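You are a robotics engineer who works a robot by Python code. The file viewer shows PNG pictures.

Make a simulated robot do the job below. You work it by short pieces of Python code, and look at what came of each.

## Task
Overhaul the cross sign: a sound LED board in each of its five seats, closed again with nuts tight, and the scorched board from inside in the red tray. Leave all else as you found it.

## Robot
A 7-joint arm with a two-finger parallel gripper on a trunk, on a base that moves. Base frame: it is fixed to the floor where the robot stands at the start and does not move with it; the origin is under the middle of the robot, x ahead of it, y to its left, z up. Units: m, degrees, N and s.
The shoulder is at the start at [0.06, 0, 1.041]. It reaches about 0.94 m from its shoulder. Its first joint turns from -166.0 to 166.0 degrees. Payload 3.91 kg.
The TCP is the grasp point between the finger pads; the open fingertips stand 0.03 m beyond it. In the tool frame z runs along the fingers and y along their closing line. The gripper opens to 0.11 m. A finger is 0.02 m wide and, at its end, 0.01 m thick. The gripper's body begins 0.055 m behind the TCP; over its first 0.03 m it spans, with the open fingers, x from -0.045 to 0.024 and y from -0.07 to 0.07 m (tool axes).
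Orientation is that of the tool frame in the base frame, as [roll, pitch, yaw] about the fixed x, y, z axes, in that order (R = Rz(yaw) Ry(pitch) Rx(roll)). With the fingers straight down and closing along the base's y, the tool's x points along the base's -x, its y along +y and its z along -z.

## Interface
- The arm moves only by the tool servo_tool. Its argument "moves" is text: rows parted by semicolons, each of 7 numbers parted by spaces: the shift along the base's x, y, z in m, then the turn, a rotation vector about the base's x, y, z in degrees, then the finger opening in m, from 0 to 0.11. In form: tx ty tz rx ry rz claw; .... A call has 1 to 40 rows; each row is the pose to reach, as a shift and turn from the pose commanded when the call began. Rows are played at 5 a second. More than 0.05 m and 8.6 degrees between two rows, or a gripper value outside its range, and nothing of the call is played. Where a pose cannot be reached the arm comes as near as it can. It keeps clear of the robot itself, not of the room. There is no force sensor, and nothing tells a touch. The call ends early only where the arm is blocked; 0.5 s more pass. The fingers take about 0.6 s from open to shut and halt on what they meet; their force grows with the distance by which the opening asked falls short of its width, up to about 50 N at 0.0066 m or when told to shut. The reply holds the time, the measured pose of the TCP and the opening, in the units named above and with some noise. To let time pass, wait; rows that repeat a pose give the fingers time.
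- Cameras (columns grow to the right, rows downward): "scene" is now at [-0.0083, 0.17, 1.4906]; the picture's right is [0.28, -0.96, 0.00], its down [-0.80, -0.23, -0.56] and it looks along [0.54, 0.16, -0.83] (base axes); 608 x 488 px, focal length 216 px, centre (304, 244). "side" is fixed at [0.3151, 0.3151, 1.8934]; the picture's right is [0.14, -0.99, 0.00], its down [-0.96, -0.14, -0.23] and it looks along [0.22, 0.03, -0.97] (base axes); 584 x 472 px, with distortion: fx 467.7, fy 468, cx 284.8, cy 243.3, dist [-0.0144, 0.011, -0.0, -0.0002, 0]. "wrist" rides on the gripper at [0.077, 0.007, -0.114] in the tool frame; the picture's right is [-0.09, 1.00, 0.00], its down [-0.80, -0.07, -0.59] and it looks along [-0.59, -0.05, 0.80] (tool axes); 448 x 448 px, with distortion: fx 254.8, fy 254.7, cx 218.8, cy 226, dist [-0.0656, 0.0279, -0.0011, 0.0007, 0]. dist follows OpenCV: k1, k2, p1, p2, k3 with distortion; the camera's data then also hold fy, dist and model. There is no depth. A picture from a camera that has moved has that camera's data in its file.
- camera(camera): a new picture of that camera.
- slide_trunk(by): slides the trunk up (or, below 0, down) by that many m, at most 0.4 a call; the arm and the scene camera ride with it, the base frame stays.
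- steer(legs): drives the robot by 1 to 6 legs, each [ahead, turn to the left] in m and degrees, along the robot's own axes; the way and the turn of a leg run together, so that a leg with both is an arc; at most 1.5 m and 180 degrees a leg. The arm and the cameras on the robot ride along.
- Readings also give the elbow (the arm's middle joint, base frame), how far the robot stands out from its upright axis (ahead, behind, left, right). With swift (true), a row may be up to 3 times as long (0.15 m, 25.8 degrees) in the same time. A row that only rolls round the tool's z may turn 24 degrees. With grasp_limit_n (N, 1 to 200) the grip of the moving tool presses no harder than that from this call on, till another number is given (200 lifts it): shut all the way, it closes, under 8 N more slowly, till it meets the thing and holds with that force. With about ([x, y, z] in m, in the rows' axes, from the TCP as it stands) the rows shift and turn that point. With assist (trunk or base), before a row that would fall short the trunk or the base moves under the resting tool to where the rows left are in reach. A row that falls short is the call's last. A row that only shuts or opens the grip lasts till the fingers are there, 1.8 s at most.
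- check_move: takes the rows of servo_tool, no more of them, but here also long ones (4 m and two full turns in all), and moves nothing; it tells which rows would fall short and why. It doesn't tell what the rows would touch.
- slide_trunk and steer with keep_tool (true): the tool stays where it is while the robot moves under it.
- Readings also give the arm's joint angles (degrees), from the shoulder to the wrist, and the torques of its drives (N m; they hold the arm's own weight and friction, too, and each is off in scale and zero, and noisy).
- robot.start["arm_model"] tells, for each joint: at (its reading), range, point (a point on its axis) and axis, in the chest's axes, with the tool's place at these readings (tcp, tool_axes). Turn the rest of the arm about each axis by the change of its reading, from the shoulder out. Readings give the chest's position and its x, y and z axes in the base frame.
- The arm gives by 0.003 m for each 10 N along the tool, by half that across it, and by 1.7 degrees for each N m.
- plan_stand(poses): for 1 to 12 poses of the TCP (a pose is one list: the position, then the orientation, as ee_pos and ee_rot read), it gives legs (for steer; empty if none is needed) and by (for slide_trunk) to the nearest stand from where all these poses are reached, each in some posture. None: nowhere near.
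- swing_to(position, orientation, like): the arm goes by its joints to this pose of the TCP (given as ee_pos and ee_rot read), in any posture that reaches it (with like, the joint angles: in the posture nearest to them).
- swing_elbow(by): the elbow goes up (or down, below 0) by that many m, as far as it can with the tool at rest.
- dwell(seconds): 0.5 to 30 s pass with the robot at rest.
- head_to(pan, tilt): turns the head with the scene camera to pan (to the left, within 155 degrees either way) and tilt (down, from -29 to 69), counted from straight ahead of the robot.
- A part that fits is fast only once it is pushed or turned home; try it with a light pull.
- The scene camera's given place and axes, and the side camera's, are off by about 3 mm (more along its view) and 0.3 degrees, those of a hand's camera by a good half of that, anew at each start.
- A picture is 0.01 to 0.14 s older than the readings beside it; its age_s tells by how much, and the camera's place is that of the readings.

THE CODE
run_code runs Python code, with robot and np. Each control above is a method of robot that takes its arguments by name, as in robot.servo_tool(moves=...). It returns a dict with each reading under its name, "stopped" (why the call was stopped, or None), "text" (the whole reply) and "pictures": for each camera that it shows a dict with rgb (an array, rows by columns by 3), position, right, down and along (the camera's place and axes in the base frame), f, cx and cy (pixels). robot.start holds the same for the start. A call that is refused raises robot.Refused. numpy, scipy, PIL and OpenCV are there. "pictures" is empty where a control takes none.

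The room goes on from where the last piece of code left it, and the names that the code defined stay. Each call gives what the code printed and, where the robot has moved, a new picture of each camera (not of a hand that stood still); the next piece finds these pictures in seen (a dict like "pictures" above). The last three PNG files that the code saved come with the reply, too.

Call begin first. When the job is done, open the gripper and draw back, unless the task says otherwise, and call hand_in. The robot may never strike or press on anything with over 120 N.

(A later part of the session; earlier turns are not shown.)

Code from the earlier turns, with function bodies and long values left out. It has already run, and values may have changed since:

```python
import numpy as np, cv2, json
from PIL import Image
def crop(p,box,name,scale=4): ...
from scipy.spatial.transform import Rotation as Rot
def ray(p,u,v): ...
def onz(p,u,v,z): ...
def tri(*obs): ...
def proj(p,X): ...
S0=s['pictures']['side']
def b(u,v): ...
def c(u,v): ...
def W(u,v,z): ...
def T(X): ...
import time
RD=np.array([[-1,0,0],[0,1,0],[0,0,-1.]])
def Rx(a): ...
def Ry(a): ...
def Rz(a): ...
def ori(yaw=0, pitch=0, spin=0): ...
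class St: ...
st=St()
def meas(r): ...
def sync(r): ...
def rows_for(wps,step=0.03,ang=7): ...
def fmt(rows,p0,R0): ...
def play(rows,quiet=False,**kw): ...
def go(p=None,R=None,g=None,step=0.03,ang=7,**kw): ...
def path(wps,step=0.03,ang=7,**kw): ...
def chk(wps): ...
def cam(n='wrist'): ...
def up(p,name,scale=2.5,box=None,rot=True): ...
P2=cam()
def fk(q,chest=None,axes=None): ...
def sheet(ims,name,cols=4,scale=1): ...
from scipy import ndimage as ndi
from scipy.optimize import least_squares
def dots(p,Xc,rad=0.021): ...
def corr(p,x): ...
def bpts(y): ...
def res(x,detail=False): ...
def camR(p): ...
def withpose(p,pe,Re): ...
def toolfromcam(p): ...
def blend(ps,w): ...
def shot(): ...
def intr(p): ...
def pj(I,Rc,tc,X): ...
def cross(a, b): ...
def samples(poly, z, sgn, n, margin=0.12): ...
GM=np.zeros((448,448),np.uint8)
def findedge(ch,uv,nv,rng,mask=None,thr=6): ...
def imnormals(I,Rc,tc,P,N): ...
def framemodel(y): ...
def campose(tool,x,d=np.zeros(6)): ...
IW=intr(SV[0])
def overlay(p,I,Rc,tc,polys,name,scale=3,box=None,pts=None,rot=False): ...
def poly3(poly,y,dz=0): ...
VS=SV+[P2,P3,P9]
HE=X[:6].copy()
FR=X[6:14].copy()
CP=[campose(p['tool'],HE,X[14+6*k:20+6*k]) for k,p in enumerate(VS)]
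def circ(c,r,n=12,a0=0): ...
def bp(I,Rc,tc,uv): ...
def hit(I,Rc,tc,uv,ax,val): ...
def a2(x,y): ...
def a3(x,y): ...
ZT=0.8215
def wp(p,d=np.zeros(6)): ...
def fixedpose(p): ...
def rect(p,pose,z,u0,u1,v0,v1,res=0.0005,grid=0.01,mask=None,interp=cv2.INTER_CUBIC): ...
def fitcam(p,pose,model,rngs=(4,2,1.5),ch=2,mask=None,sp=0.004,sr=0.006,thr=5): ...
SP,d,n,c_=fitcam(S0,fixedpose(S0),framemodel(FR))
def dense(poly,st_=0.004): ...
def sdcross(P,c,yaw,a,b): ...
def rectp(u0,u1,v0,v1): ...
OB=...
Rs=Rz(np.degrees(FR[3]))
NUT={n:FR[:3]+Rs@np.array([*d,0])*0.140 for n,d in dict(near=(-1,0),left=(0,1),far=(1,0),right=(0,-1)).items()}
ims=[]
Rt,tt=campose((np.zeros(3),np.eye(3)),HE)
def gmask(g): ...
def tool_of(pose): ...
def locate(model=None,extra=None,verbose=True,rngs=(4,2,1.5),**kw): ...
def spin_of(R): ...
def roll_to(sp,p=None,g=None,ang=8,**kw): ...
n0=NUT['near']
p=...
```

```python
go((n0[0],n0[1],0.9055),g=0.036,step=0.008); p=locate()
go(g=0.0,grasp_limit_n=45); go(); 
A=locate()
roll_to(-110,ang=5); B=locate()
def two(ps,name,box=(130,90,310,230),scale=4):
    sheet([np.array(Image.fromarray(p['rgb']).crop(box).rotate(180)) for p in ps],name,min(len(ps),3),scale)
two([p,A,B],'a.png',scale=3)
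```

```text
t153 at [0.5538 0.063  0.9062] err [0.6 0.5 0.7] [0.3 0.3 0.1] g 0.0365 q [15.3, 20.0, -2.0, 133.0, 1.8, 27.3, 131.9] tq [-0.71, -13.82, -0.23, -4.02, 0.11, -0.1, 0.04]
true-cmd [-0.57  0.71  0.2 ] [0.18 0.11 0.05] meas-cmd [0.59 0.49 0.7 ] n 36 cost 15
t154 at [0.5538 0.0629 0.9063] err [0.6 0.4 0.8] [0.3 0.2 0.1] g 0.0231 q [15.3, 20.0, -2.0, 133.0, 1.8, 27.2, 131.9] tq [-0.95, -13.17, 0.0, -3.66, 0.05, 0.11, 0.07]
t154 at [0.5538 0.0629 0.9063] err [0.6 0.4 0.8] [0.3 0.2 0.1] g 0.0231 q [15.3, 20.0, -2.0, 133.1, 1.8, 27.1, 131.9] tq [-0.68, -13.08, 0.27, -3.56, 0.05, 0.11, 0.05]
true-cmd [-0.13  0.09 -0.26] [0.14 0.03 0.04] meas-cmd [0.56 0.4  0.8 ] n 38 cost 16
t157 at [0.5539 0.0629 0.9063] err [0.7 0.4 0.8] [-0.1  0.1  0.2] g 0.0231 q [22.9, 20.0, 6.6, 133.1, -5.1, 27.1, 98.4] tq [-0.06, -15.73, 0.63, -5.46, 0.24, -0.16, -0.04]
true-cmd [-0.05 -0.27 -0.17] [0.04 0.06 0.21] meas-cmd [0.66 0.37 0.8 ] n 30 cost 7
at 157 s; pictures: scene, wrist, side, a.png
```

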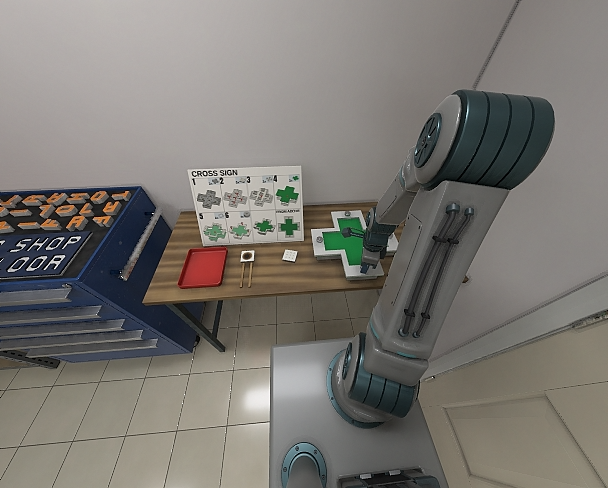

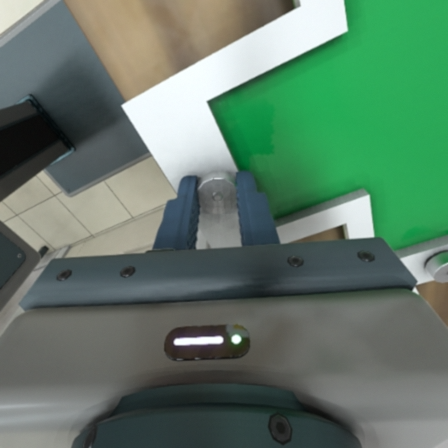

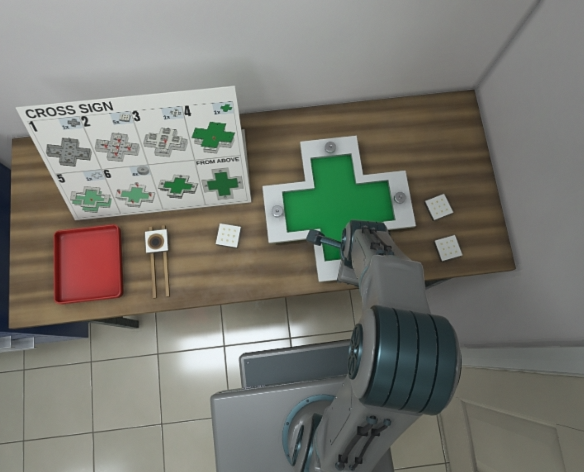

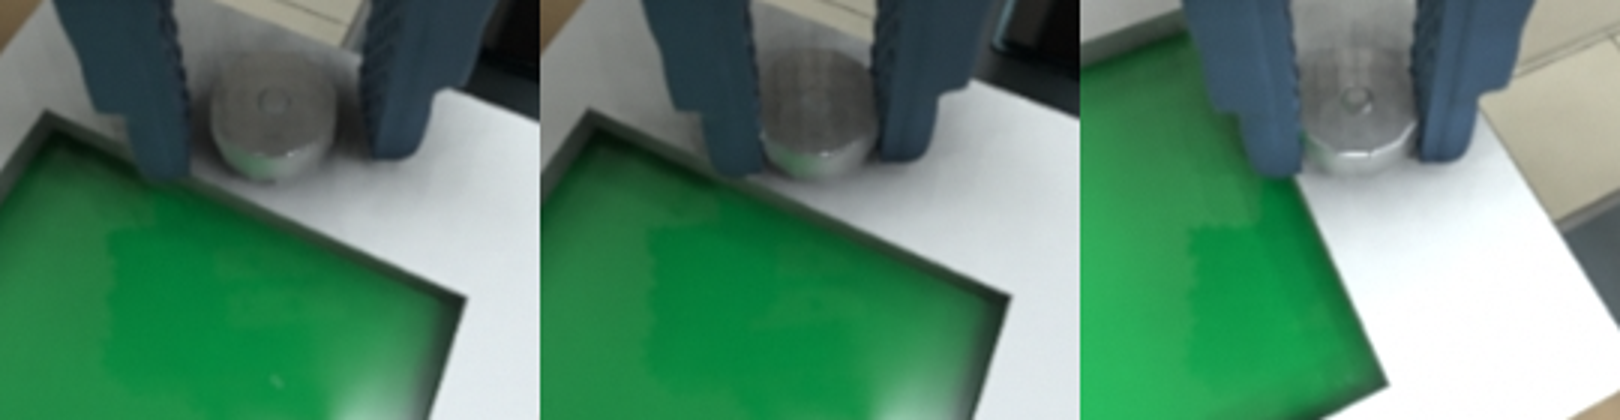

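```python
roll_to(-30,(n0[0],n0[1],0.9058)); A=locate()
roll_to(60,(n0[0],n0[1],0.9061)); B=locate()
roll_to(150,(n0[0],n0[1],0.9064)); C=locate()
go(g=0.036); D=locate()
roll_to(-150,(n0[0],n0[1],0.9055)); E=locate()
two([p,A,B,C,D,E],'a.png',(170,140,270,220),5)
```

```text
t159 at [0.5539 0.0629 0.9066] err [0.8 0.3 0.8] [ 0.1 -0.2  0. ] g 0.0231 q [40.5, 21.8, 26.4, 133.3, -20.2, 28.3, 32.8] tq [-0.2, -13.64, 1.36, -3.76, -0.13, 0.52, 0.03]
true-cmd [ 0.24 -0.78  0.46] [ 0.12 -0.08 -0.13] meas-cmd [0.76 0.35 0.8 ] n 29 cost 17
t162 at [0.5518 0.0625 0.9064] err [-1.4 -0.   0.3] [ 0.2  0.1 -0.1] g 0.0231 q [60.2, 28.5, 50.0, 133.1, -40.0, 34.4, -38.6] tq [0.25, -13.76, 4.28, -5.62, -0.16, -0.08, 0.03]
true-cmd [ 1.51 -0.21 -2.21] [ 0.12  0.08 -0.19] meas-cmd [-1.41 -0.01  0.3 ] n 27 cost 36
t164 at [0.552  0.0625 0.9062] err [-1.2 -0.1 -0.2] [ 0.2  0.3 -0.1] g 0.0231 q [73.3, 41.1, 68.6, 133.0, -57.5, 46.5, -112.7] tq [-0.89, -13.31, 8.36, -4.79, 0.17, -0.67, 0.02]
true-cmd [ 1.28 -0.05 -0.41] [ 0.05  0.15 -0.26] meas-cmd [-1.22 -0.06 -0.2 ] n 33 cost 27
t166 at [0.5527 0.0633 0.9059] err [-0.5  0.8 -0.5] [ 0.1  0.3 -0. ] g 0.0363 q [73.4, 41.0, 68.8, 133.0, -57.3, 46.6, -112.8] tq [0.33, -12.24, 5.96, -3.84, 0.08, 0.02, -0.02]
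true-cmd [-0.16  1.6   0.45] [ 0.    0.16 -0.18] meas-cmd [-0.47  0.78 -0.5 ] n 37 cost 10
t174 at [0.5518 0.0632 0.9055] err [-1.4  0.7  0. ] [ 0.2  0.3 -0.1] g 0.0363 q [14.8, 20.0, -2.6, 133.0, 2.2, 27.4, 131.6] tq [-0.3, -12.91, -0.32, -4.2, 0.11, -0.1, -0.06]
true-cmd [-0.33  1.27  0.63] [0.16 0.24 0.13] meas-cmd [-1.42  0.72  0.  ] n 35 cost 28
at 174 s; pictures: scene, wrist, side, a.png
```

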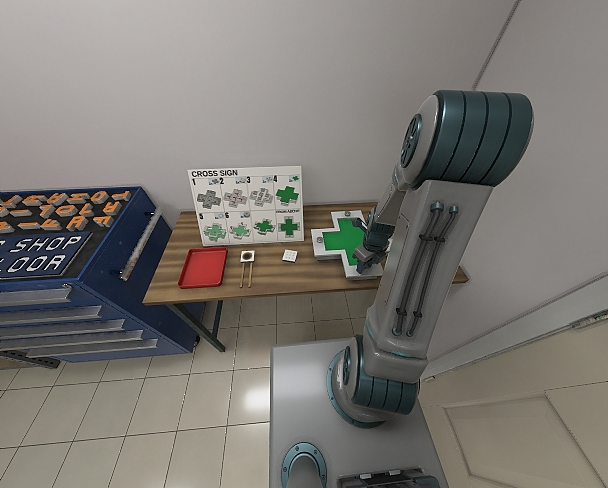

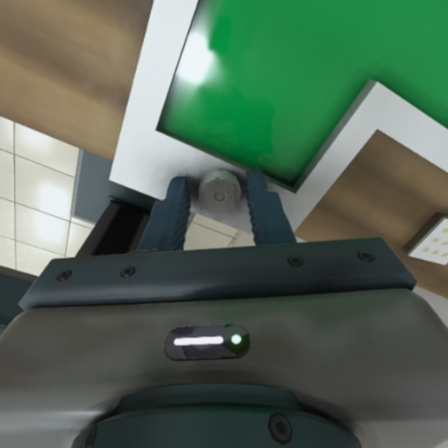

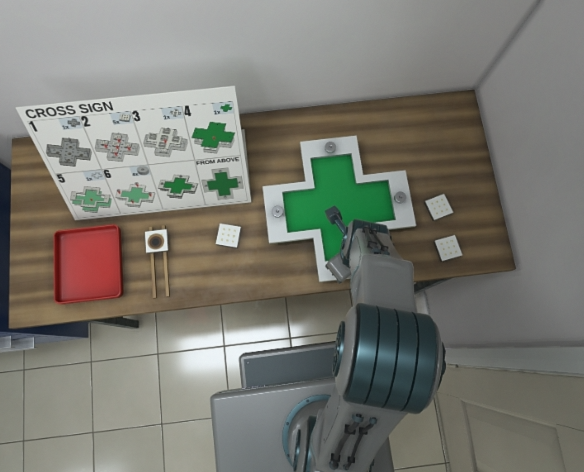

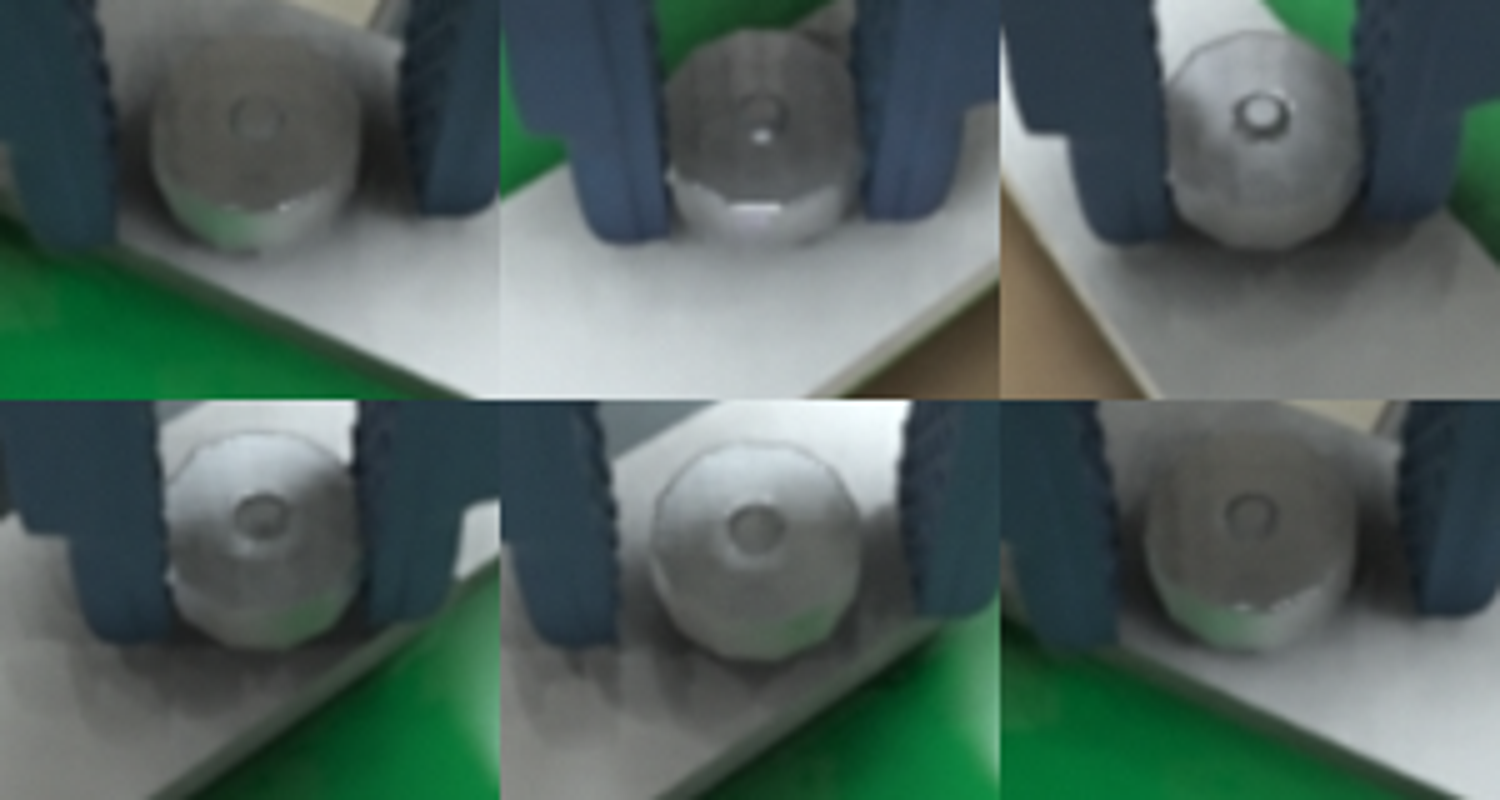

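```python
def fitobj(views,y0,modelfn,free,rngs=(4,2,1.5),ch=2,sig=0.01,thr=6):
    # views: list of (picture, pose, mask)
    y=np.array(y0,float).copy(); free=list(free)
    for rng in rngs:
        P,N=modelfn(y); ob=[]
        for p,pose,m in views:
            I=intr(p); uv,nv=imnormals(I,*pose,P,N); chan=ch(p['rgb'].astype(float)) if callable(ch) else p['rgb'][...,ch].astype(float)
            e,ok=findedge(chan,uv,nv,rng,m,thr); ob.append((I,pose,e,nv,ok))
        def r_(x):
            yy=y.copy(); yy[free]=x; P,N=modelfn(yy); out=[]
            for I,pose,e,nv,ok in ob:
                r=((pj(I,*pose,P[ok])-e[ok])*nv[ok]).sum(1)/(0.1*rng+0.1); out.append(np.sign(r)*np.sqrt(2*np.log1p(r*r/2)))
            return np.concatenate(out+[(x-np.array(y0)[free])/sig])
        f=least_squares(r_,y[free],x_scale=0.001); y[free]=f.x
    return y,sum(o[4].sum() for o in ob),f.cost
FR0=FR.copy()
FS0=fitobj([(S0,SP,None)],FR,framemodel,[0,1,3])[0]
def signpose(verbose=True):
    p=cam('side'); y,n,c_=fitobj([(p,SP,None)],FR,framemodel,[0,1,3],rngs=(3,1.5,1))
    if verbose: print('sign moved (mm, mm, deg)',np.round((y-FS0)[:2]*1000,2),np.round(np.degrees((y-FS0)[3]),2),n,round(c_))
    return y-FS0+FR0
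print((FS0-FR)*1000); signpose()
def nutview(p,c_,z):
    im=rect(p,p['pose'],z,c_[0]-0.02,c_[0]+0.01999,c_[1]-0.02,c_[1]+0.01999,0.00016,0)[:250,:250].copy()
    im=cv2.normalize(im,None,0,255,cv2.NORM_MINMAX)
    cv2.circle(im,(125,125),int(0.0125/0.00016),(255,0,0),1,cv2.LINE_AA); cv2.drawMarker(im,(125,125),(255,0,0),0,8); return im
sheet([nutview(q,n0,0.886) for q in (p,A,B,C,D,E)],'a.png',3,2)
```

```text
[-0.0017  0.0004  0.     -0.0275  0.      0.      0.      0.    ]
sign moved (mm, mm, deg) [-0.03 -0.54] 0.22 130 37
at 174 s; pictures: a.png
```

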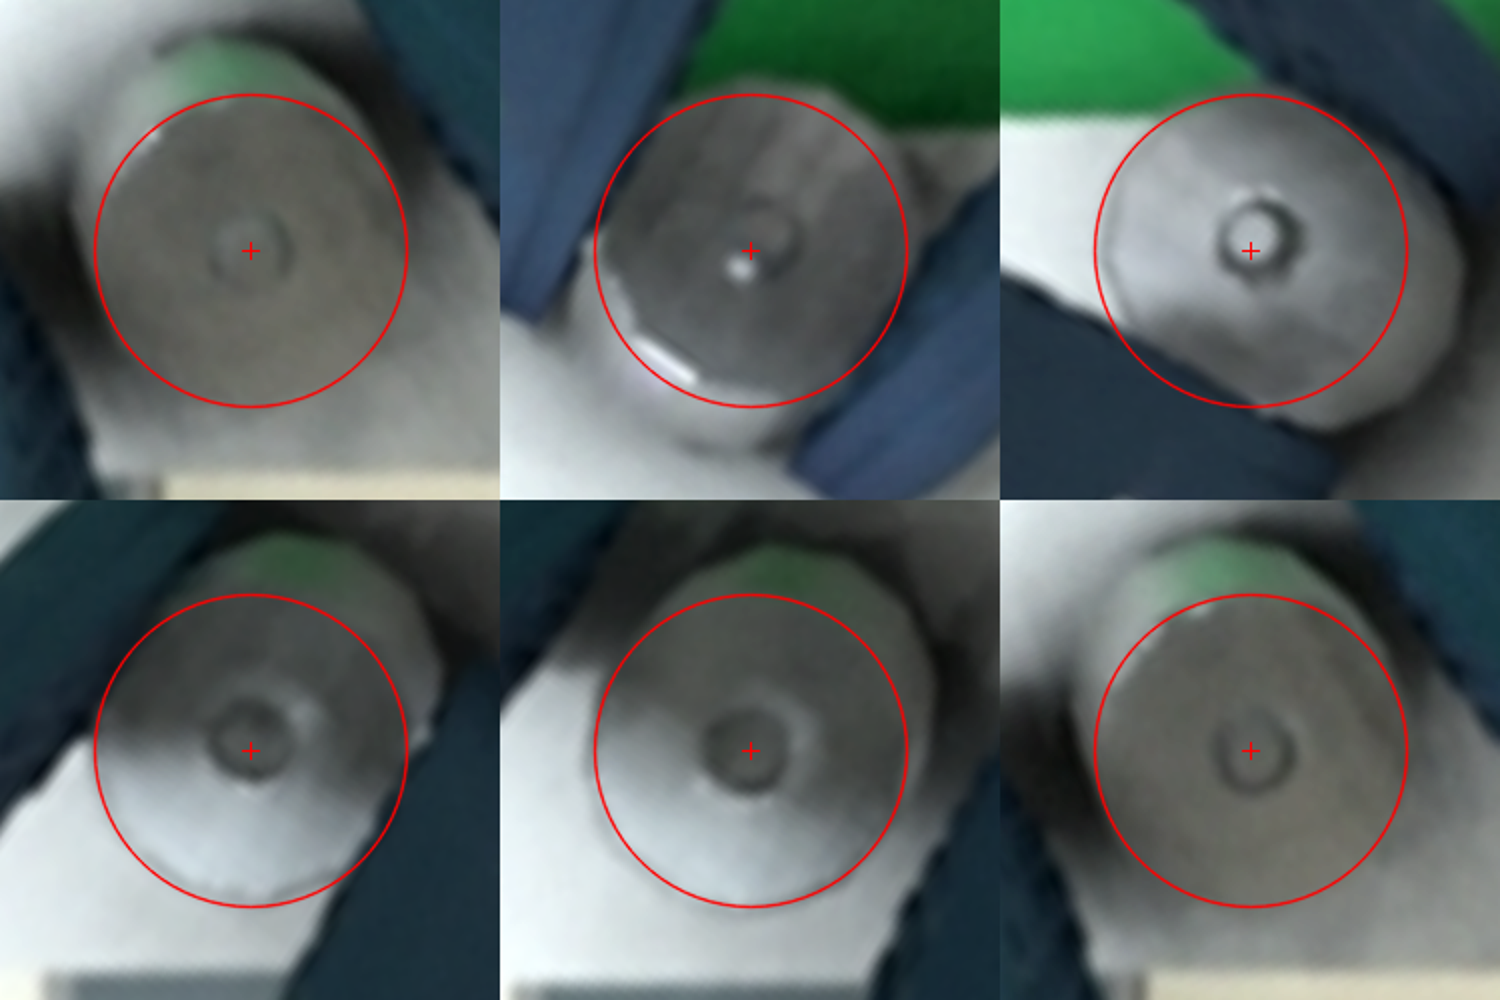

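```python
def upd():
    global FR,NUT
    FR=signpose(); Rs=Rz(np.degrees(FR[3]))
    NUT={n:FR[:3]+Rs@np.array([*d,0])*0.140 for n,d in dict(near=(-1,0),left=(0,1),far=(1,0),right=(0,-1)).items()}
upd(); n0=NUT['near']
go((n0[0],n0[1],0.9062)); go(g=0,grasp_limit_n=20); A=locate()
roll_to(150,ang=20); B=locate()
go(st.p+[0,0,0.003]); C=locate()
go(st.p-[0,0,0.003]); go(g=0.036); D=locate(); upd()
two([A,B,C,D],'a.png',(170,140,270,220),5)
```

```text
sign moved (mm, mm, deg) [-0.03 -0.55] 0.22 130 37
t175 at [0.5507 0.0613 0.9064] err [-2.4 -0.1  0.2] [0.1 0.3 0.2] g 0.0363 q [15.0, 19.8, -2.7, 133.1, 2.2, 27.5, 131.2] tq [0.05, -13.21, -0.18, -4.11, 0.01, -0.02, -0.04]
t176 at [0.5513 0.0612 0.9051] err [-1.8 -0.2 -1.1] [ 0.1 -0.  -0.1] g 0.0249 q [15.0, 19.8, -2.7, 133.2, 2.2, 27.2, 131.2] tq [-0.51, -13.21, -0.1, -4.28, 0.02, -0.12, -0.02]
true-cmd [-1.18 -0.45  0.55] [ 0.07 -0.01  0.02] meas-cmd [-1.84 -0.24 -1.1 ] n 38 cost 15
t180 at [0.5521 0.0618 0.9076] err [-1.1  0.4  1.4] [0.1 0.  0.2] g 0.025 q [73.8, 41.4, 69.2, 133.2, -58.0, 46.7, -112.6] tq [0.71, -12.1, 5.04, -4.38, -0.58, -0.08, -0.05]
true-cmd [-1.25  0.24  1.29] [0.03 0.01 0.02] meas-cmd [-1.06  0.38  1.4 ] n 28 cost 28
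t180 at [0.5521 0.0618 0.9076] err [-1.1  0.4 -1.6] [0.1 0.  0.2] g 0.025 q [74.0, 41.4, 69.3, 133.3, -58.0, 46.7, -112.7] tq [1.56, -14.28, 5.98, -5.01, -0.46, 0.3, -0.06]
true-cmd [-0.7   0.84 -1.41] [ 0.02 -0.01  0.3 ] meas-cmd [-1.06  0.38 -1.6 ] n 38 cost 8
t180 at [0.5521 0.0618 0.9076] err [-1.1  0.4  1.4] [0.1 0.  0.2] g 0.025 q [73.9, 41.4, 69.2, 133.2, -58.0, 46.7, -112.7] tq [0.36, -11.99, 4.01, -4.4, -0.65, 0.18, 0.03]
t181 at [0.5513 0.0618 0.9049] err [-1.9  0.4 -1.3] [ 0.1 -0.   0.1] g 0.036 q [73.7, 41.4, 68.8, 133.2, -58.2, 46.5, -112.5] tq [0.16, -12.97, 5.91, -3.77, 0.11, 0.03, -0.02]
true-cmd [-0.28  0.11 -0.27] [-0.   -0.04  0.13] meas-cmd [-1.88  0.39 -1.3 ] n 36 cost 6
sign moved (mm, mm, deg) [-0.11 -0.45] 0.17 131 41
at 181 s; pictures: scene, wrist, side, a.png
```

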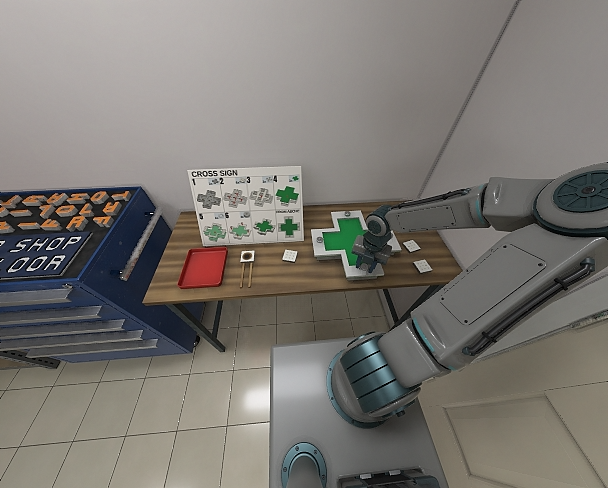

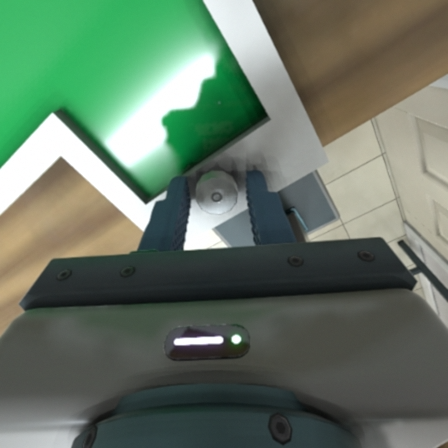

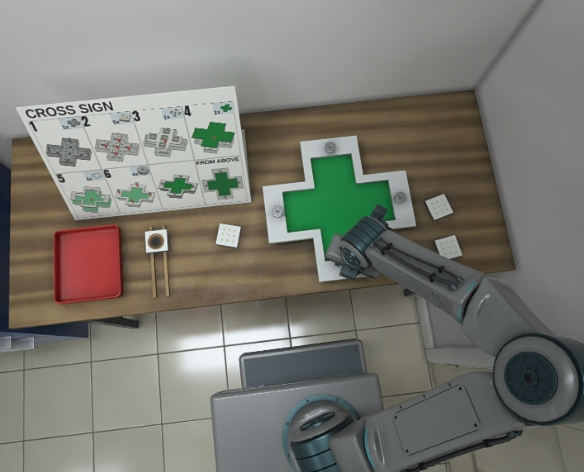

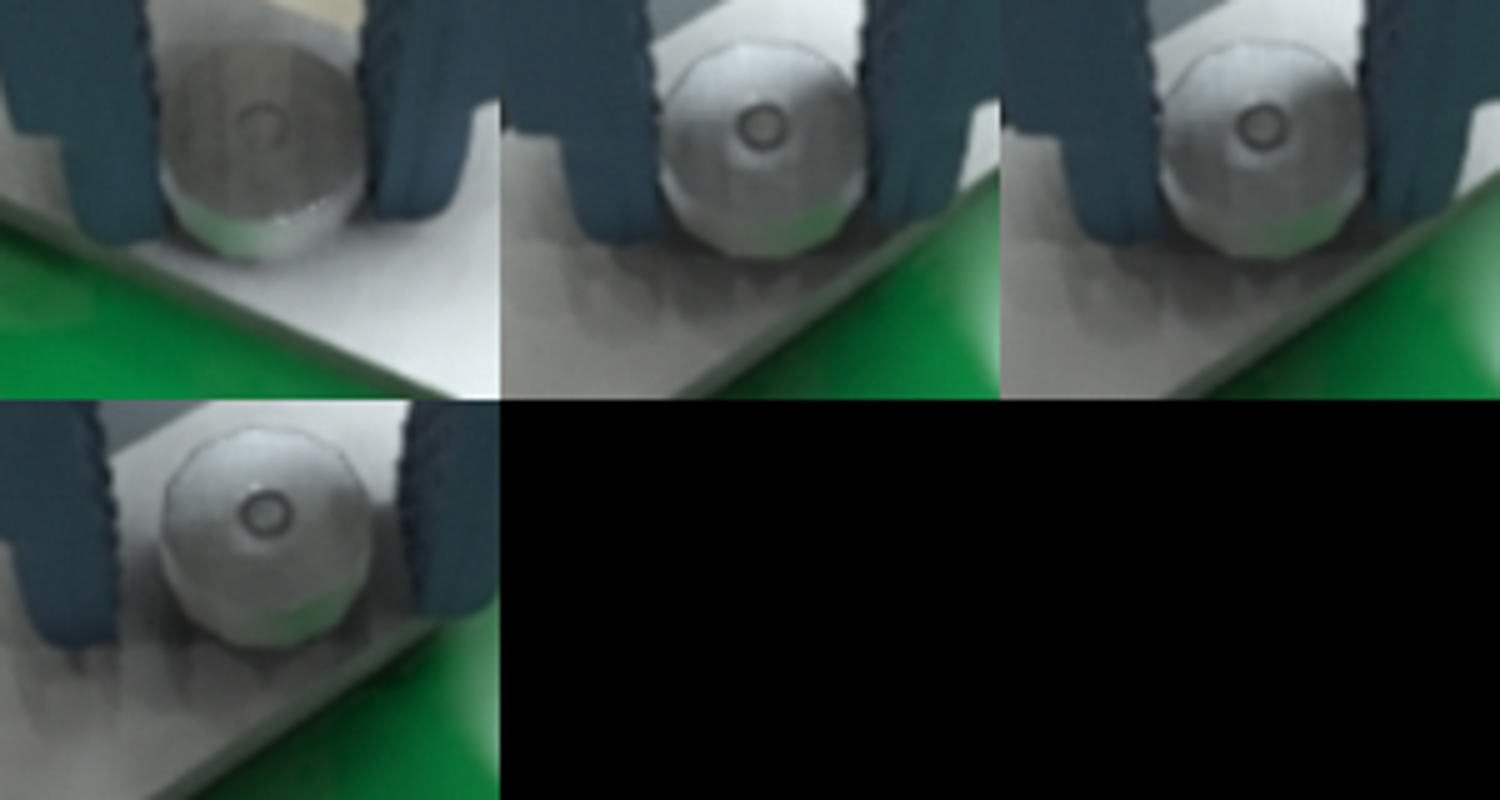

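```python
print('elbow',T(st.last['elbow']))
def setspin(sp): st.sp=sp
st.sp=150
def roll(sp,p=None,g=None,ang=20,quiet=True,**kw):
    s0=st.sp; s0=s0+((spin_of(st.R)-s0+180)%360-180); p0=st.p.copy(); p1=p0 if p is None else np.array(p,float)
    if np.linalg.norm(p1-p0)>1e-6: ang=min(ang,8.4)
    n=int(max(1,np.ceil(abs(sp-s0)/ang),np.ceil(np.linalg.norm(p1-p0)/0.03)))
    r=play([(p0+(p1-p0)*i/n,Rz(s0+(sp-s0)*i/n)@RD,st.g if g is None else g) for i in range(1,n+1)],quiet=quiet,**kw); st.sp=sp; return r
def unstroke(name,z,a=-180,b=120,force=20,rise=0.001,pull=0.003):
    n=NUT[name]
    roll(a); go((n[0],n[1],z),quiet=True); go(g=0,grasp_limit_n=force,quiet=True); w0=st.last['gripper_width']
    A=locate(verbose=False)
    roll(b,(n[0],n[1],z+rise)); el=T(st.last['elbow']); tq=st.last['joint torques']
    B=locate(verbose=False)
    go(st.p+[0,0,pull],quiet=True); C=locate(verbose=False)
    zs=[x['true'][0][2] for x in(A,B,C)]
    print(name,'z cmd %.4f true'%z,np.round(zs,4),'meas',np.round([x['ee'][0][2] for x in(A,B,C)],4),'w',w0,st.last['gripper_width'],'elbow v %.2f'%el[1],'tq',tq,st.last['joint torques'])
    return A,B,C
ims=[]
z=0.9072
for i in range(2):
    A,B,C=unstroke('near',z); ims+=[A,B,C]
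    if C['true'][0][2]-B['true'][0][2]>0.002: print('free?'); break
    go(st.p-[0,0,0.003],quiet=True); go(g=0.036,quiet=True); z+=0.001
upd(); two(ims,'a.png',(170,140,270,220),5)
```

```text
elbow [ 0.321  -0.0758  1.3355]
near z cmd 0.9072 true [0.9073 0.9076 0.9083] meas [0.9069 0.9083 0.9083] w 0.0234 0.0234 elbow v -0.05 tq [1.42, -12.42, 3.97, -4.44, -0.41, 0.52, 0.07] [1.05, -14.75, 6.17, -5.21, -0.02, 0.21, 0.03]
near z cmd 0.9082 true [0.9091 0.9096 0.9102] meas [0.9101 0.9109 0.911 ] w 0.0248 0.0247 elbow v -0.05 tq [1.56, -11.88, 3.45, -2.98, -0.1, 0.97, 0.06] [1.89, -14.12, 4.53, -3.72, -0.02, 0.92, -0.07]
sign moved (mm, mm, deg) [-0.05 -0.45] 0.19 130 37
at 213 s; pictures: scene, wrist, side, a.png
```

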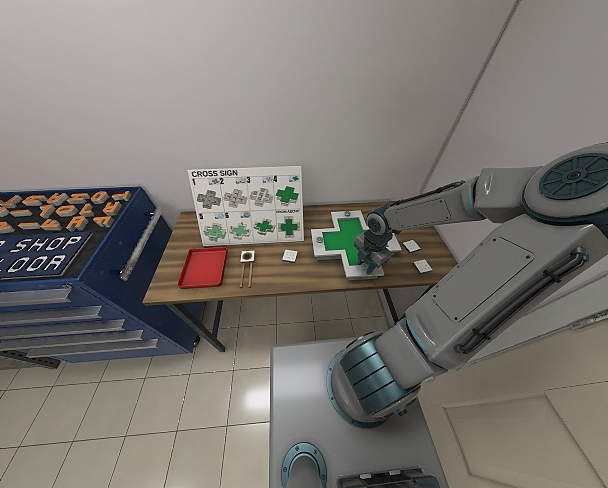

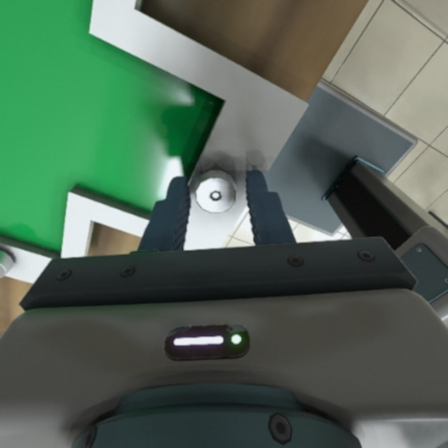

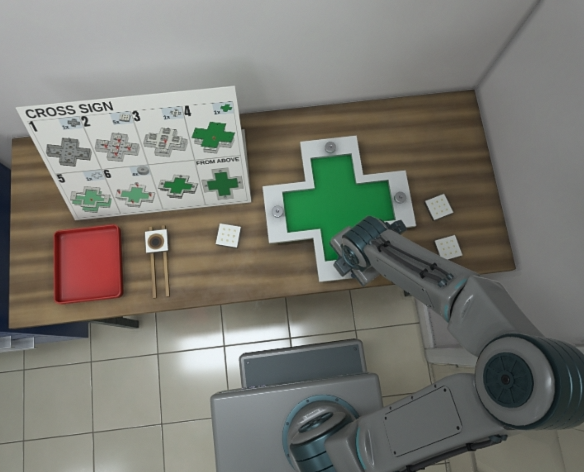

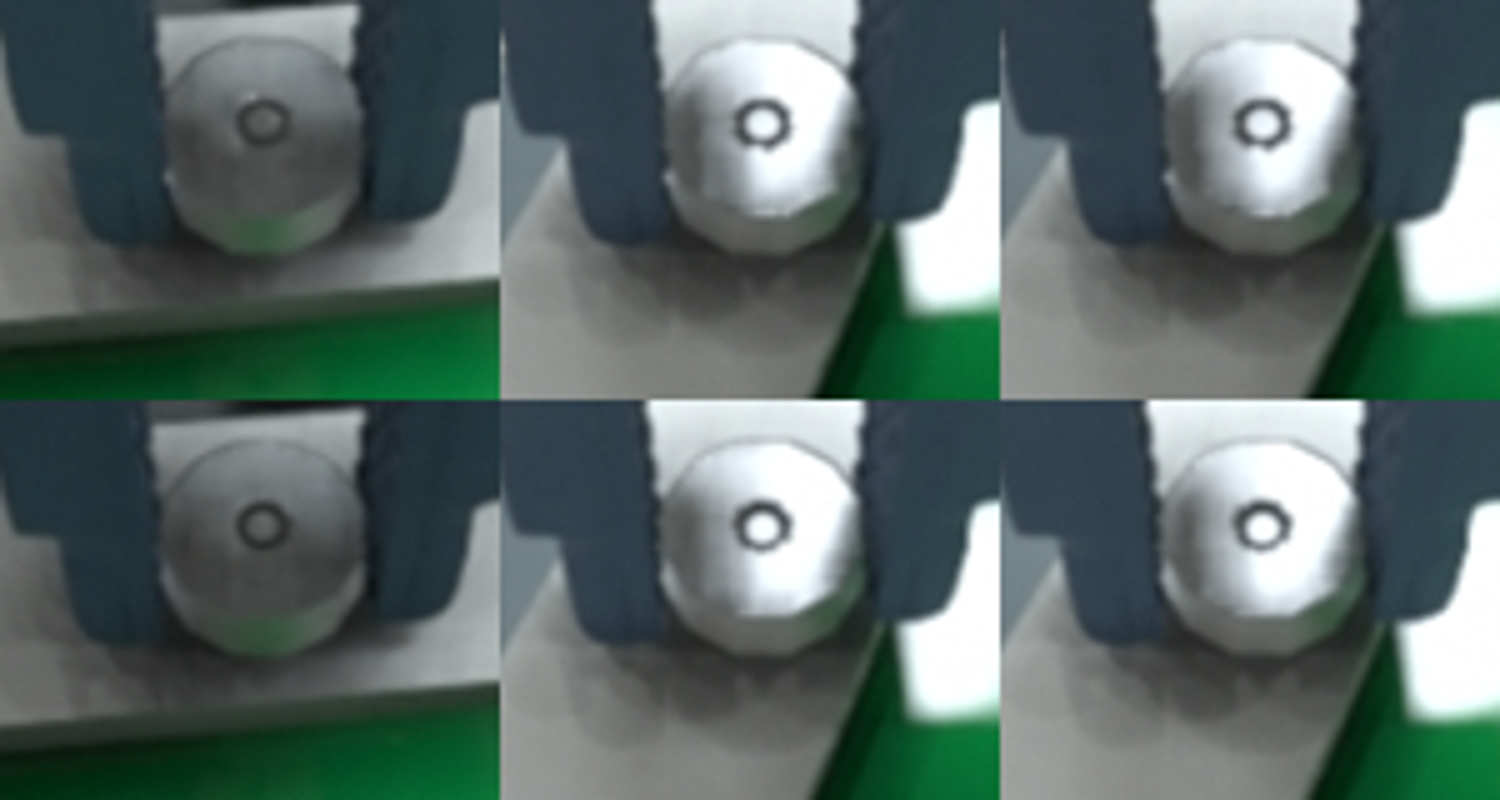

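```python
def ringfind(p,c0,rad=5.0,win=4):
    g=p['rgb'].astype(float).mean(2); a=np.linspace(0,2*np.pi,32,endpoint=False)
    def sc(c):
        def m(r): return ndi.map_coordinates(g,[c[1]+0.9*r*np.sin(a),c[0]+r*np.cos(a)],order=1)
        return np.mean(np.sqrt(np.clip(m(rad+2.2)-m(rad-0.5),0,None)+0.5))
    best=max((sc(c0+[dx,dy]),dx,dy) for dx in np.arange(-win,win+.1,0.5) for dy in np.arange(-win,win+.1,0.5))
    c=c0+best[1:]
    best=max((sc(c+[dx,dy]),dx,dy) for dx in np.arange(-.5,.51,0.1) for dy in np.arange(-.5,.51,0.1))
    return c+best[1:],best[0]
def nutz(p,n,zg):
    c0=pj(IW,*p['pose'],[n[0],n[1],zg])[0]; c,s_=ringfind(p,c0)
    zs=np.arange(0.875,0.92,0.0001); uv=pj(IW,*p['pose'],np.c_[np.full(len(zs),n[0]),np.full(len(zs),n[1]),zs])
    i=np.argmin(np.linalg.norm(uv-c,axis=1)); return zs[i],np.linalg.norm(uv[i]-c),c,s_
for q in ims: print(nutz(q,NUT['near'],0.888))
def unstroke(name,z,a=-180,b=120,force=20,pull=0.003):
    n=NUT[name]
    roll(a,ang=23.5); go((n[0],n[1],z),quiet=True); go(g=0,grasp_limit_n=force,quiet=True); w0=st.last['gripper_width']
    roll(b,ang=20); el=T(st.last['elbow'])
    B=locate(verbose=False)
    go(st.p+[0,0,pull],quiet=True); C=locate(verbose=False)
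    zs=[x['true'][0][2] for x in(B,C)]
    nz=[nutz(x,n,z-0.0195) for x in (B,C)]
    print(name,'z cmd %.4f true'%z,np.round(zs,4),'meas',np.round([x['ee'][0][2] for x in(B,C)],4),'nut top',[round(x[0],4) for x in nz],'px',np.round(nz[0][2],1),np.round(nz[1][2],1),'w',w0,st.last['gripper_width'],'elbow v %.2f'%el[1])
    return B,C,nz
t0=time.time(); ims=[]; z=0.9092
for i in range(4):
    B,C,nz=unstroke('near',z); ims+=[C]
    if C['true'][0][2]-B['true'][0][2]>0.0018 or C['ee'][0][2]-B['ee'][0][2]>0.002: print('free?'); break
    go(st.p-[0,0,0.003],quiet=True); go(g=0.036,quiet=True); z+=0.0008
print(time.time()-t0); upd(); two(ims,'a.png',(170,140,270,220),5)
```

```text
(np.float64(0.8877999999999986), np.float64(0.6029912984264043), array([216.5163, 194.9487]), np.float64(5.889433371426668))
(np.float64(0.8874999999999986), np.float64(1.7917255069325877), array([216.9094, 194.7501]), np.float64(10.421920463126536))
(np.float64(0.8889999999999985), np.float64(0.292607034458095), array([216.8867, 194.796 ]), np.float64(10.606976351956071))
(np.float64(0.8883999999999985), np.float64(0.2974264245184372), array([216.8016, 194.3033]), np.float64(6.207862991158617))
(np.float64(0.8882999999999985), np.float64(1.3054857228489956), array([216.9698, 194.1639]), np.float64(10.52142046418548))
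(np.float64(0.8894999999999984), np.float64(0.18690329425929833), array([217.0278, 194.2297]), np.float64(10.702662459124731))
near z cmd 0.9092 true [0.9102 0.9124] meas [0.9107 0.9124] nut top [np.float64(0.8901), np.float64(0.8918)] px [217.3 196. ] [217.2 196. ] w 0.0246 0.025 elbow v -0.04
free?
26.934890031814575
sign moved (mm, mm, deg) [-0.05 -0.38] 0.17 129 35
at 222 s; pictures: scene, wrist, side, a.png
```

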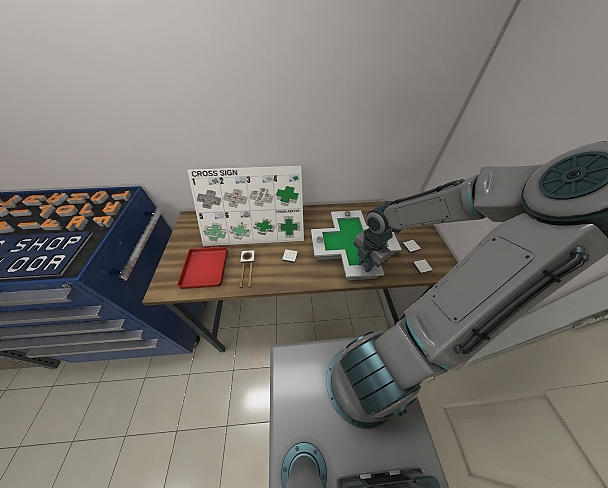

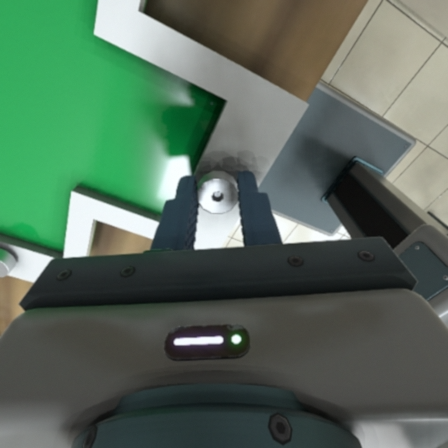

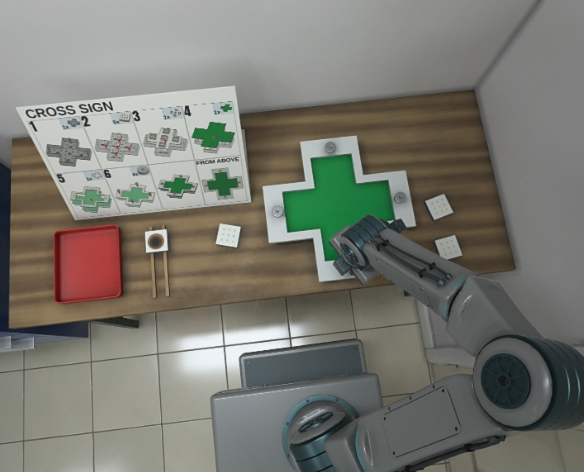

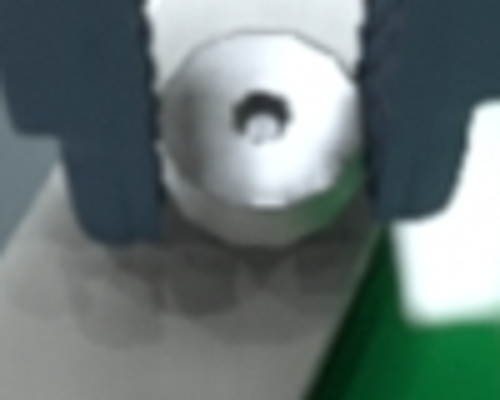

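```python
ims=[]
for dz in (0.004,0.006,0.008,0.012):
    go(st.p+[0,0,dz],step=0.003); q=locate(); ims.append(q)
    if q['true'][0][2]-st.p[2]<-0.003: print('held'); break
upd(); two(ims,'a.png',(170,120,270,220),5)
```

```text
t223 at [0.5526 0.0621 0.9176] err [-0.5  0.5  1.4] [ 0.1 -0.1  0. ] g 0.025 q [71.1, 34.8, 64.4, 132.8, -49.9, 42.3, -89.4] tq [0.11, -12.08, 4.96, -4.26, 0.07, 0.06, -0.04]
true-cmd [ 0.68  0.19 -0.21] [-0.05 -0.07  0.02] meas-cmd [-0.55  0.48  1.4 ] n 37 cost 11
t224 at [0.5527 0.0629 0.9243] err [-0.4  1.3  2.1] [ 0.1 -0.1  0. ] g 0.025 q [72.4, 35.0, 66.4, 132.6, -49.7, 43.6, -89.3] tq [-0.14, -11.18, 4.74, -4.44, 0.02, -0.02, -0.04]
true-cmd [0.81 0.97 0.75] [-0.11 -0.12 -0.  ] meas-cmd [-0.44  1.28  2.1 ] n 38 cost 10
t225 at [0.5518 0.0625 0.9307] err [-1.4  0.9  0.5] [ 0.1 -0.1  0. ] g 0.025 q [73.8, 34.2, 68.0, 132.5, -48.3, 44.3, -90.6] tq [-0.37, -11.32, 4.76, -4.16, 0.05, 0.02, 0.02]
true-cmd [0.06 0.23 0.39] [-0.06 -0.12  0.04] meas-cmd [-1.37  0.91  0.5 ] n 41 cost 13
t226 at [0.5538 0.0607 0.9433] err [ 0.6 -0.9  1.1] [ 0.1 -0.  -0. ] g 0.025 q [75.5, 33.3, 70.3, 131.8, -46.0, 45.9, -92.3] tq [0.33, -11.52, 5.08, -4.58, 0.04, 0.05, 0.0]
true-cmd [0.83 0.01 0.27] [-0.02 -0.06  0.02] meas-cmd [ 0.64 -0.87  1.1 ] n 41 cost 13
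sign moved (mm, mm, deg) [-0.09 -0.37] 0.15 127 39
at 226 s; pictures: scene, wrist, side, a.png
```

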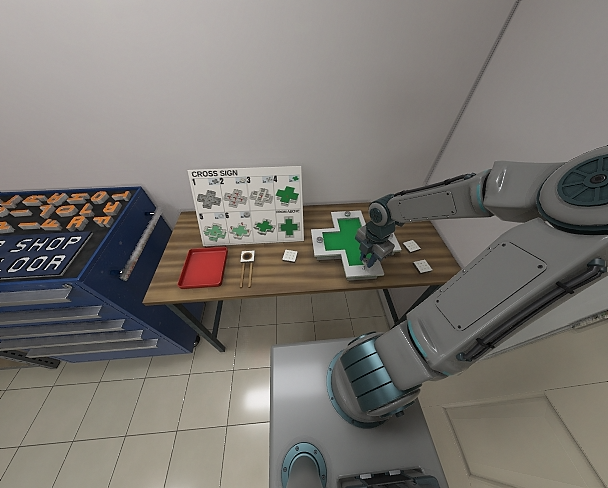

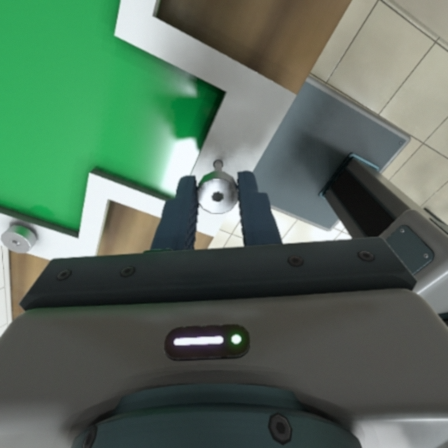

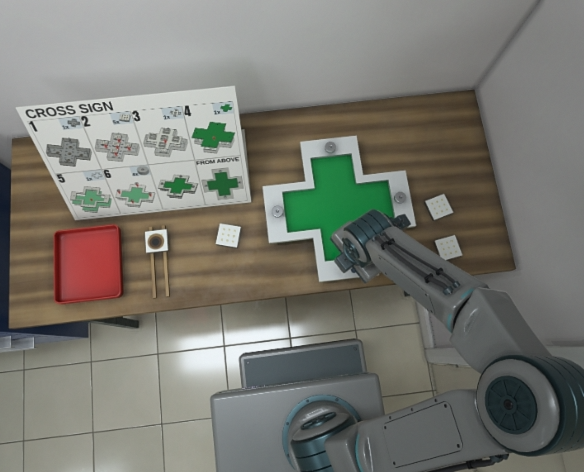

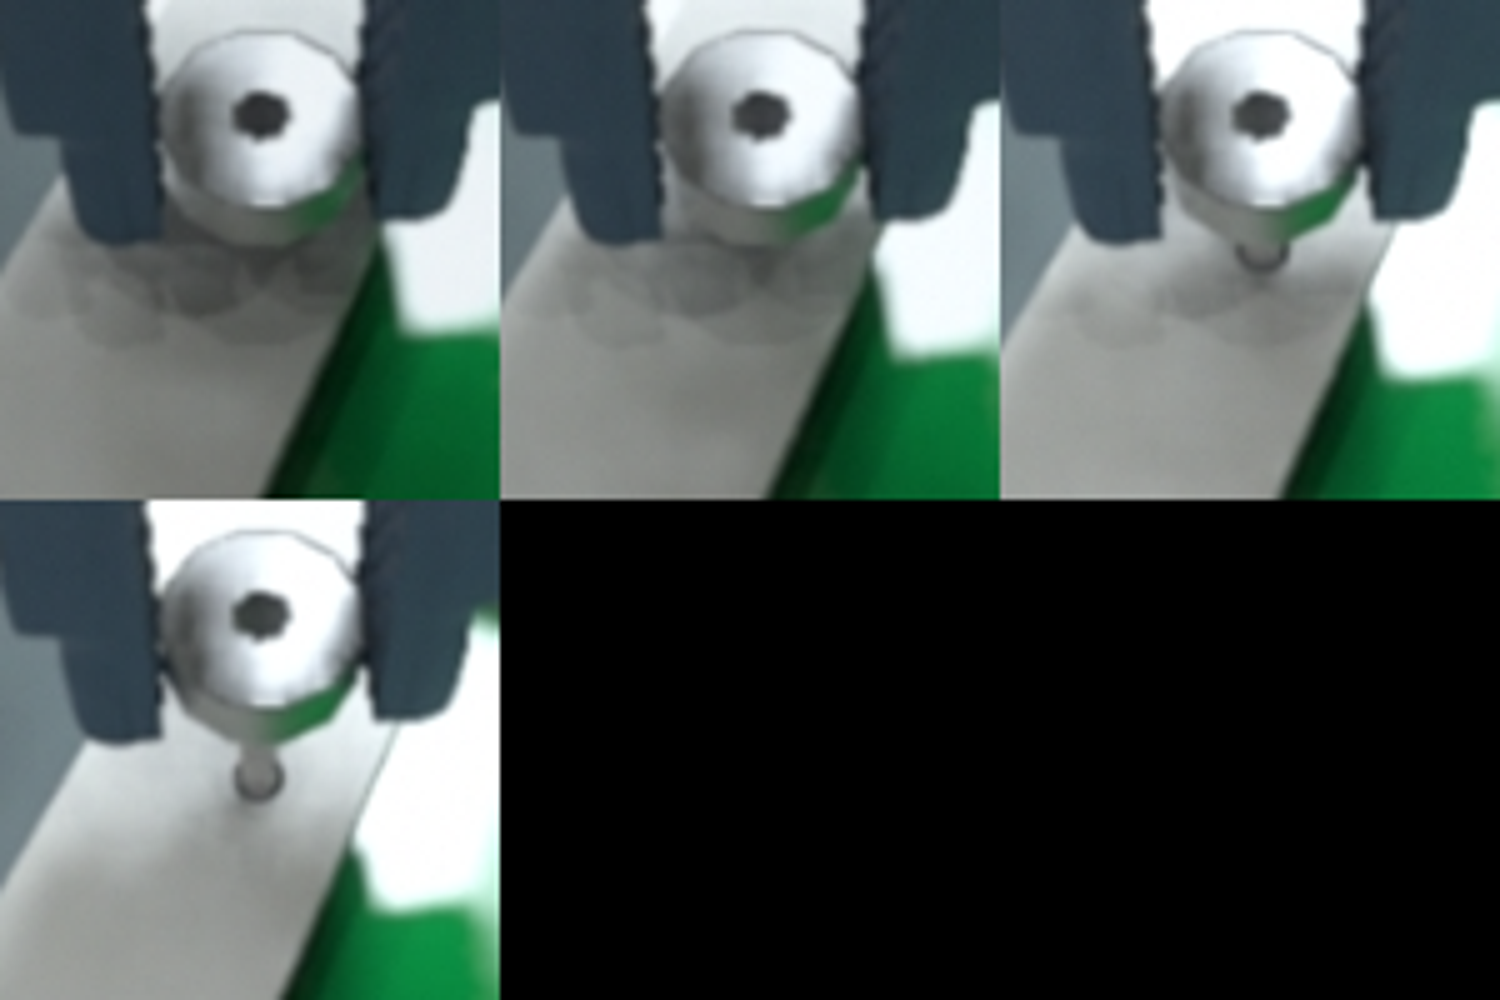

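```python
SPOT={'near':(0.562,-0.038),'left':(0.562,-0.068),'far':(0.562,-0.098),'right':(0.562,-0.128)}
def putnut(name,drop):
    u,v=SPOT[name]
    go((st.p[0],st.p[1],0.955),quiet=True)
    roll(90,(u,v,0.955)); go((u,v,0.875),quiet=True); print('elbow',T(st.last['elbow']))
    go((u,v,ZT+drop+0.003),step=0.006); go((u,v,ZT+drop-0.0005),step=0.002); a=shot()
    go(g=0.036); b_=shot(); go((u,v,0.90),step=0.012,quiet=True); c_=shot(); go((u,v,0.955),quiet=True)
    return [a,b_,c_]
two(putnut('near',0.0335),'a.png',(150,110,290,230),3.5)
```

```text
elbow [ 0.3235 -0.0755  1.3338]
t230 at [ 0.5613 -0.0368  0.8575] err [-0.7  1.2 -0.5] [-0.1 -0.   0.2] g 0.025 q [69.9, 41.8, 48.1, 125.1, -54.7, 37.5, -71.5] tq [-0.02, -16.12, 5.06, -3.26, -0.02, -0.03, 0.02]
t231 at [ 0.5619 -0.0378  0.8558] err [-0.1  0.2  1.3] [-0.2 -0.   0.2] g 0.025 q [69.5, 42.1, 47.6, 125.1, -55.2, 37.3, -71.2] tq [-0.36, -15.55, 4.79, -3.21, -0.03, -0.07, 0.04]
t232 at [ 0.5618 -0.038   0.8557] err [-0.2 -0.   1.2] [-0.2 -0.   0.2] g 0.0358 q [69.5, 42.1, 47.6, 125.1, -55.2, 37.2, -71.2] tq [-0.01, -15.31, 4.98, -3.49, 0.05, -0.02, 0.0]
at 234 s; pictures: scene, wrist, side, a.png
```

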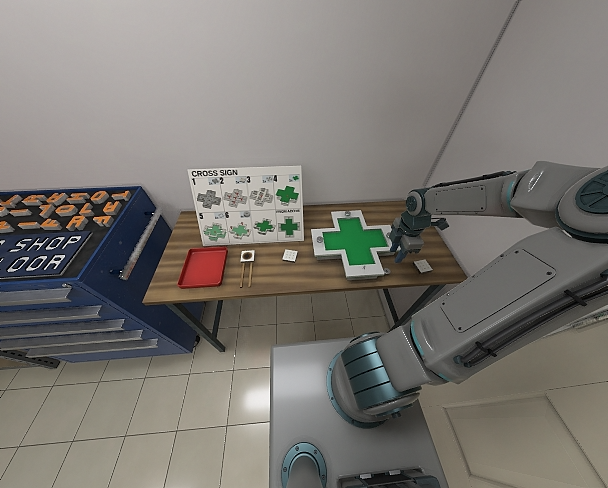

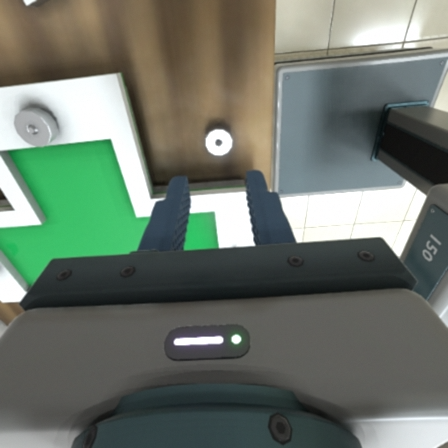

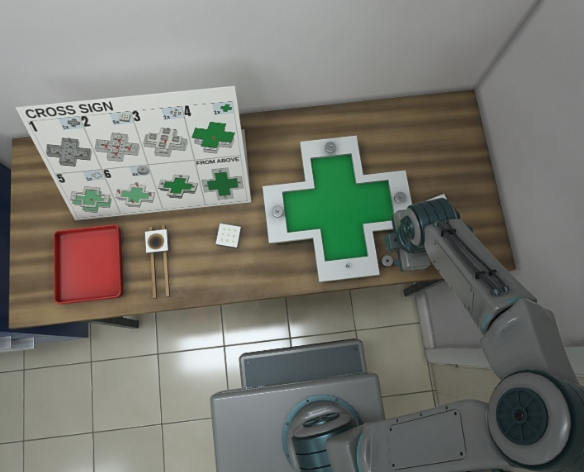

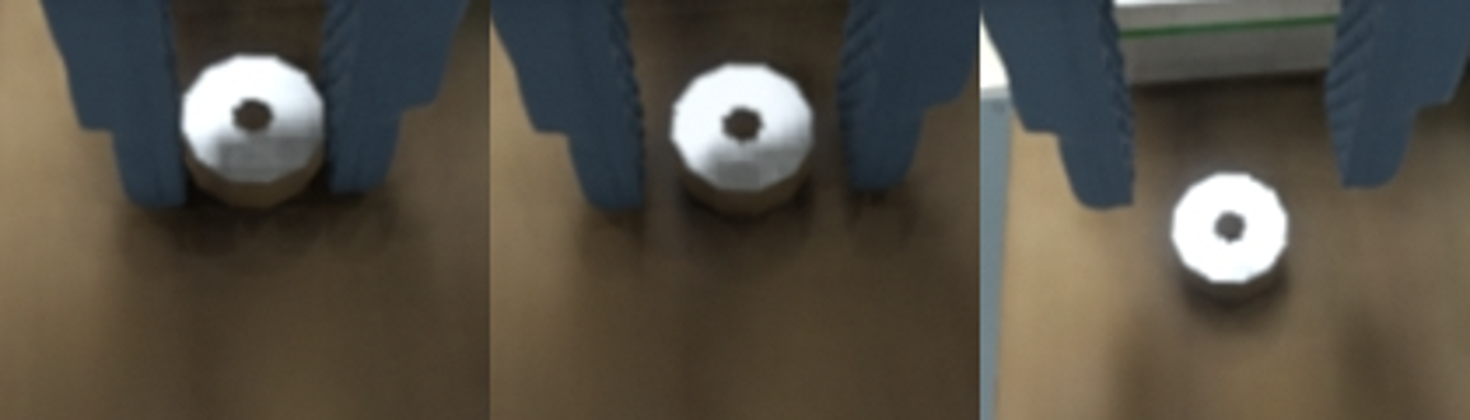

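```python
roll(0,(0.55,-0.02,0.96)); go((0.56,-0.02,0.93),ori(0,10)); N1=locate()
go((0.585,0.0,0.935),ori(0,30)); N2=locate()
chk([((0.585,0.02,0.935),ori(-10,50))])
up(N1,'a.png',3);up(N2,'b.png',3)
```

```text
t237 at [ 0.5601 -0.0183  0.9308] err [0.1 1.7 0.8] [-0.1 -0.2  0.1] g 0.0358 q [66.7, 21.8, 40.6, 131.5, -22.9, 24.1, -8.3] tq [-0.43, -12.13, 2.05, -4.63, -0.04, -0.3, 0.06]
true-cmd [-0.45 -0.57  1.46] [ 0.06 -0.17 -0.07] meas-cmd [0.05 1.72 0.8 ] n 51 cost 8
t238 at [ 0.5847 -0.0008  0.9357] err [-0.3 -0.8  0.7] [-0.2 -0.2 -0. ] g 0.0358 q [71.7, 21.1, 44.5, 140.2, -21.2, -2.0, -10.7] tq [0.43, -10.61, 2.61, -4.22, -0.06, -0.66, -0.04]
true-cmd [-1.12 -0.93 -0.42] [-0.04  0.14  0.08] meas-cmd [-0.27 -0.76  0.7 ] n 98 cost 31
would fall short: row 1 (row 1: joint 4 at its end (1 is at the shoulder); short by 0.01 m and 10.0 degrees; the last pose is in reach with the trunk moved by -0.15 m; with assist the robot looks for a place from which the rows are in reach)
at 238 s; pictures: scene, wrist, side, a.png, b.png
```

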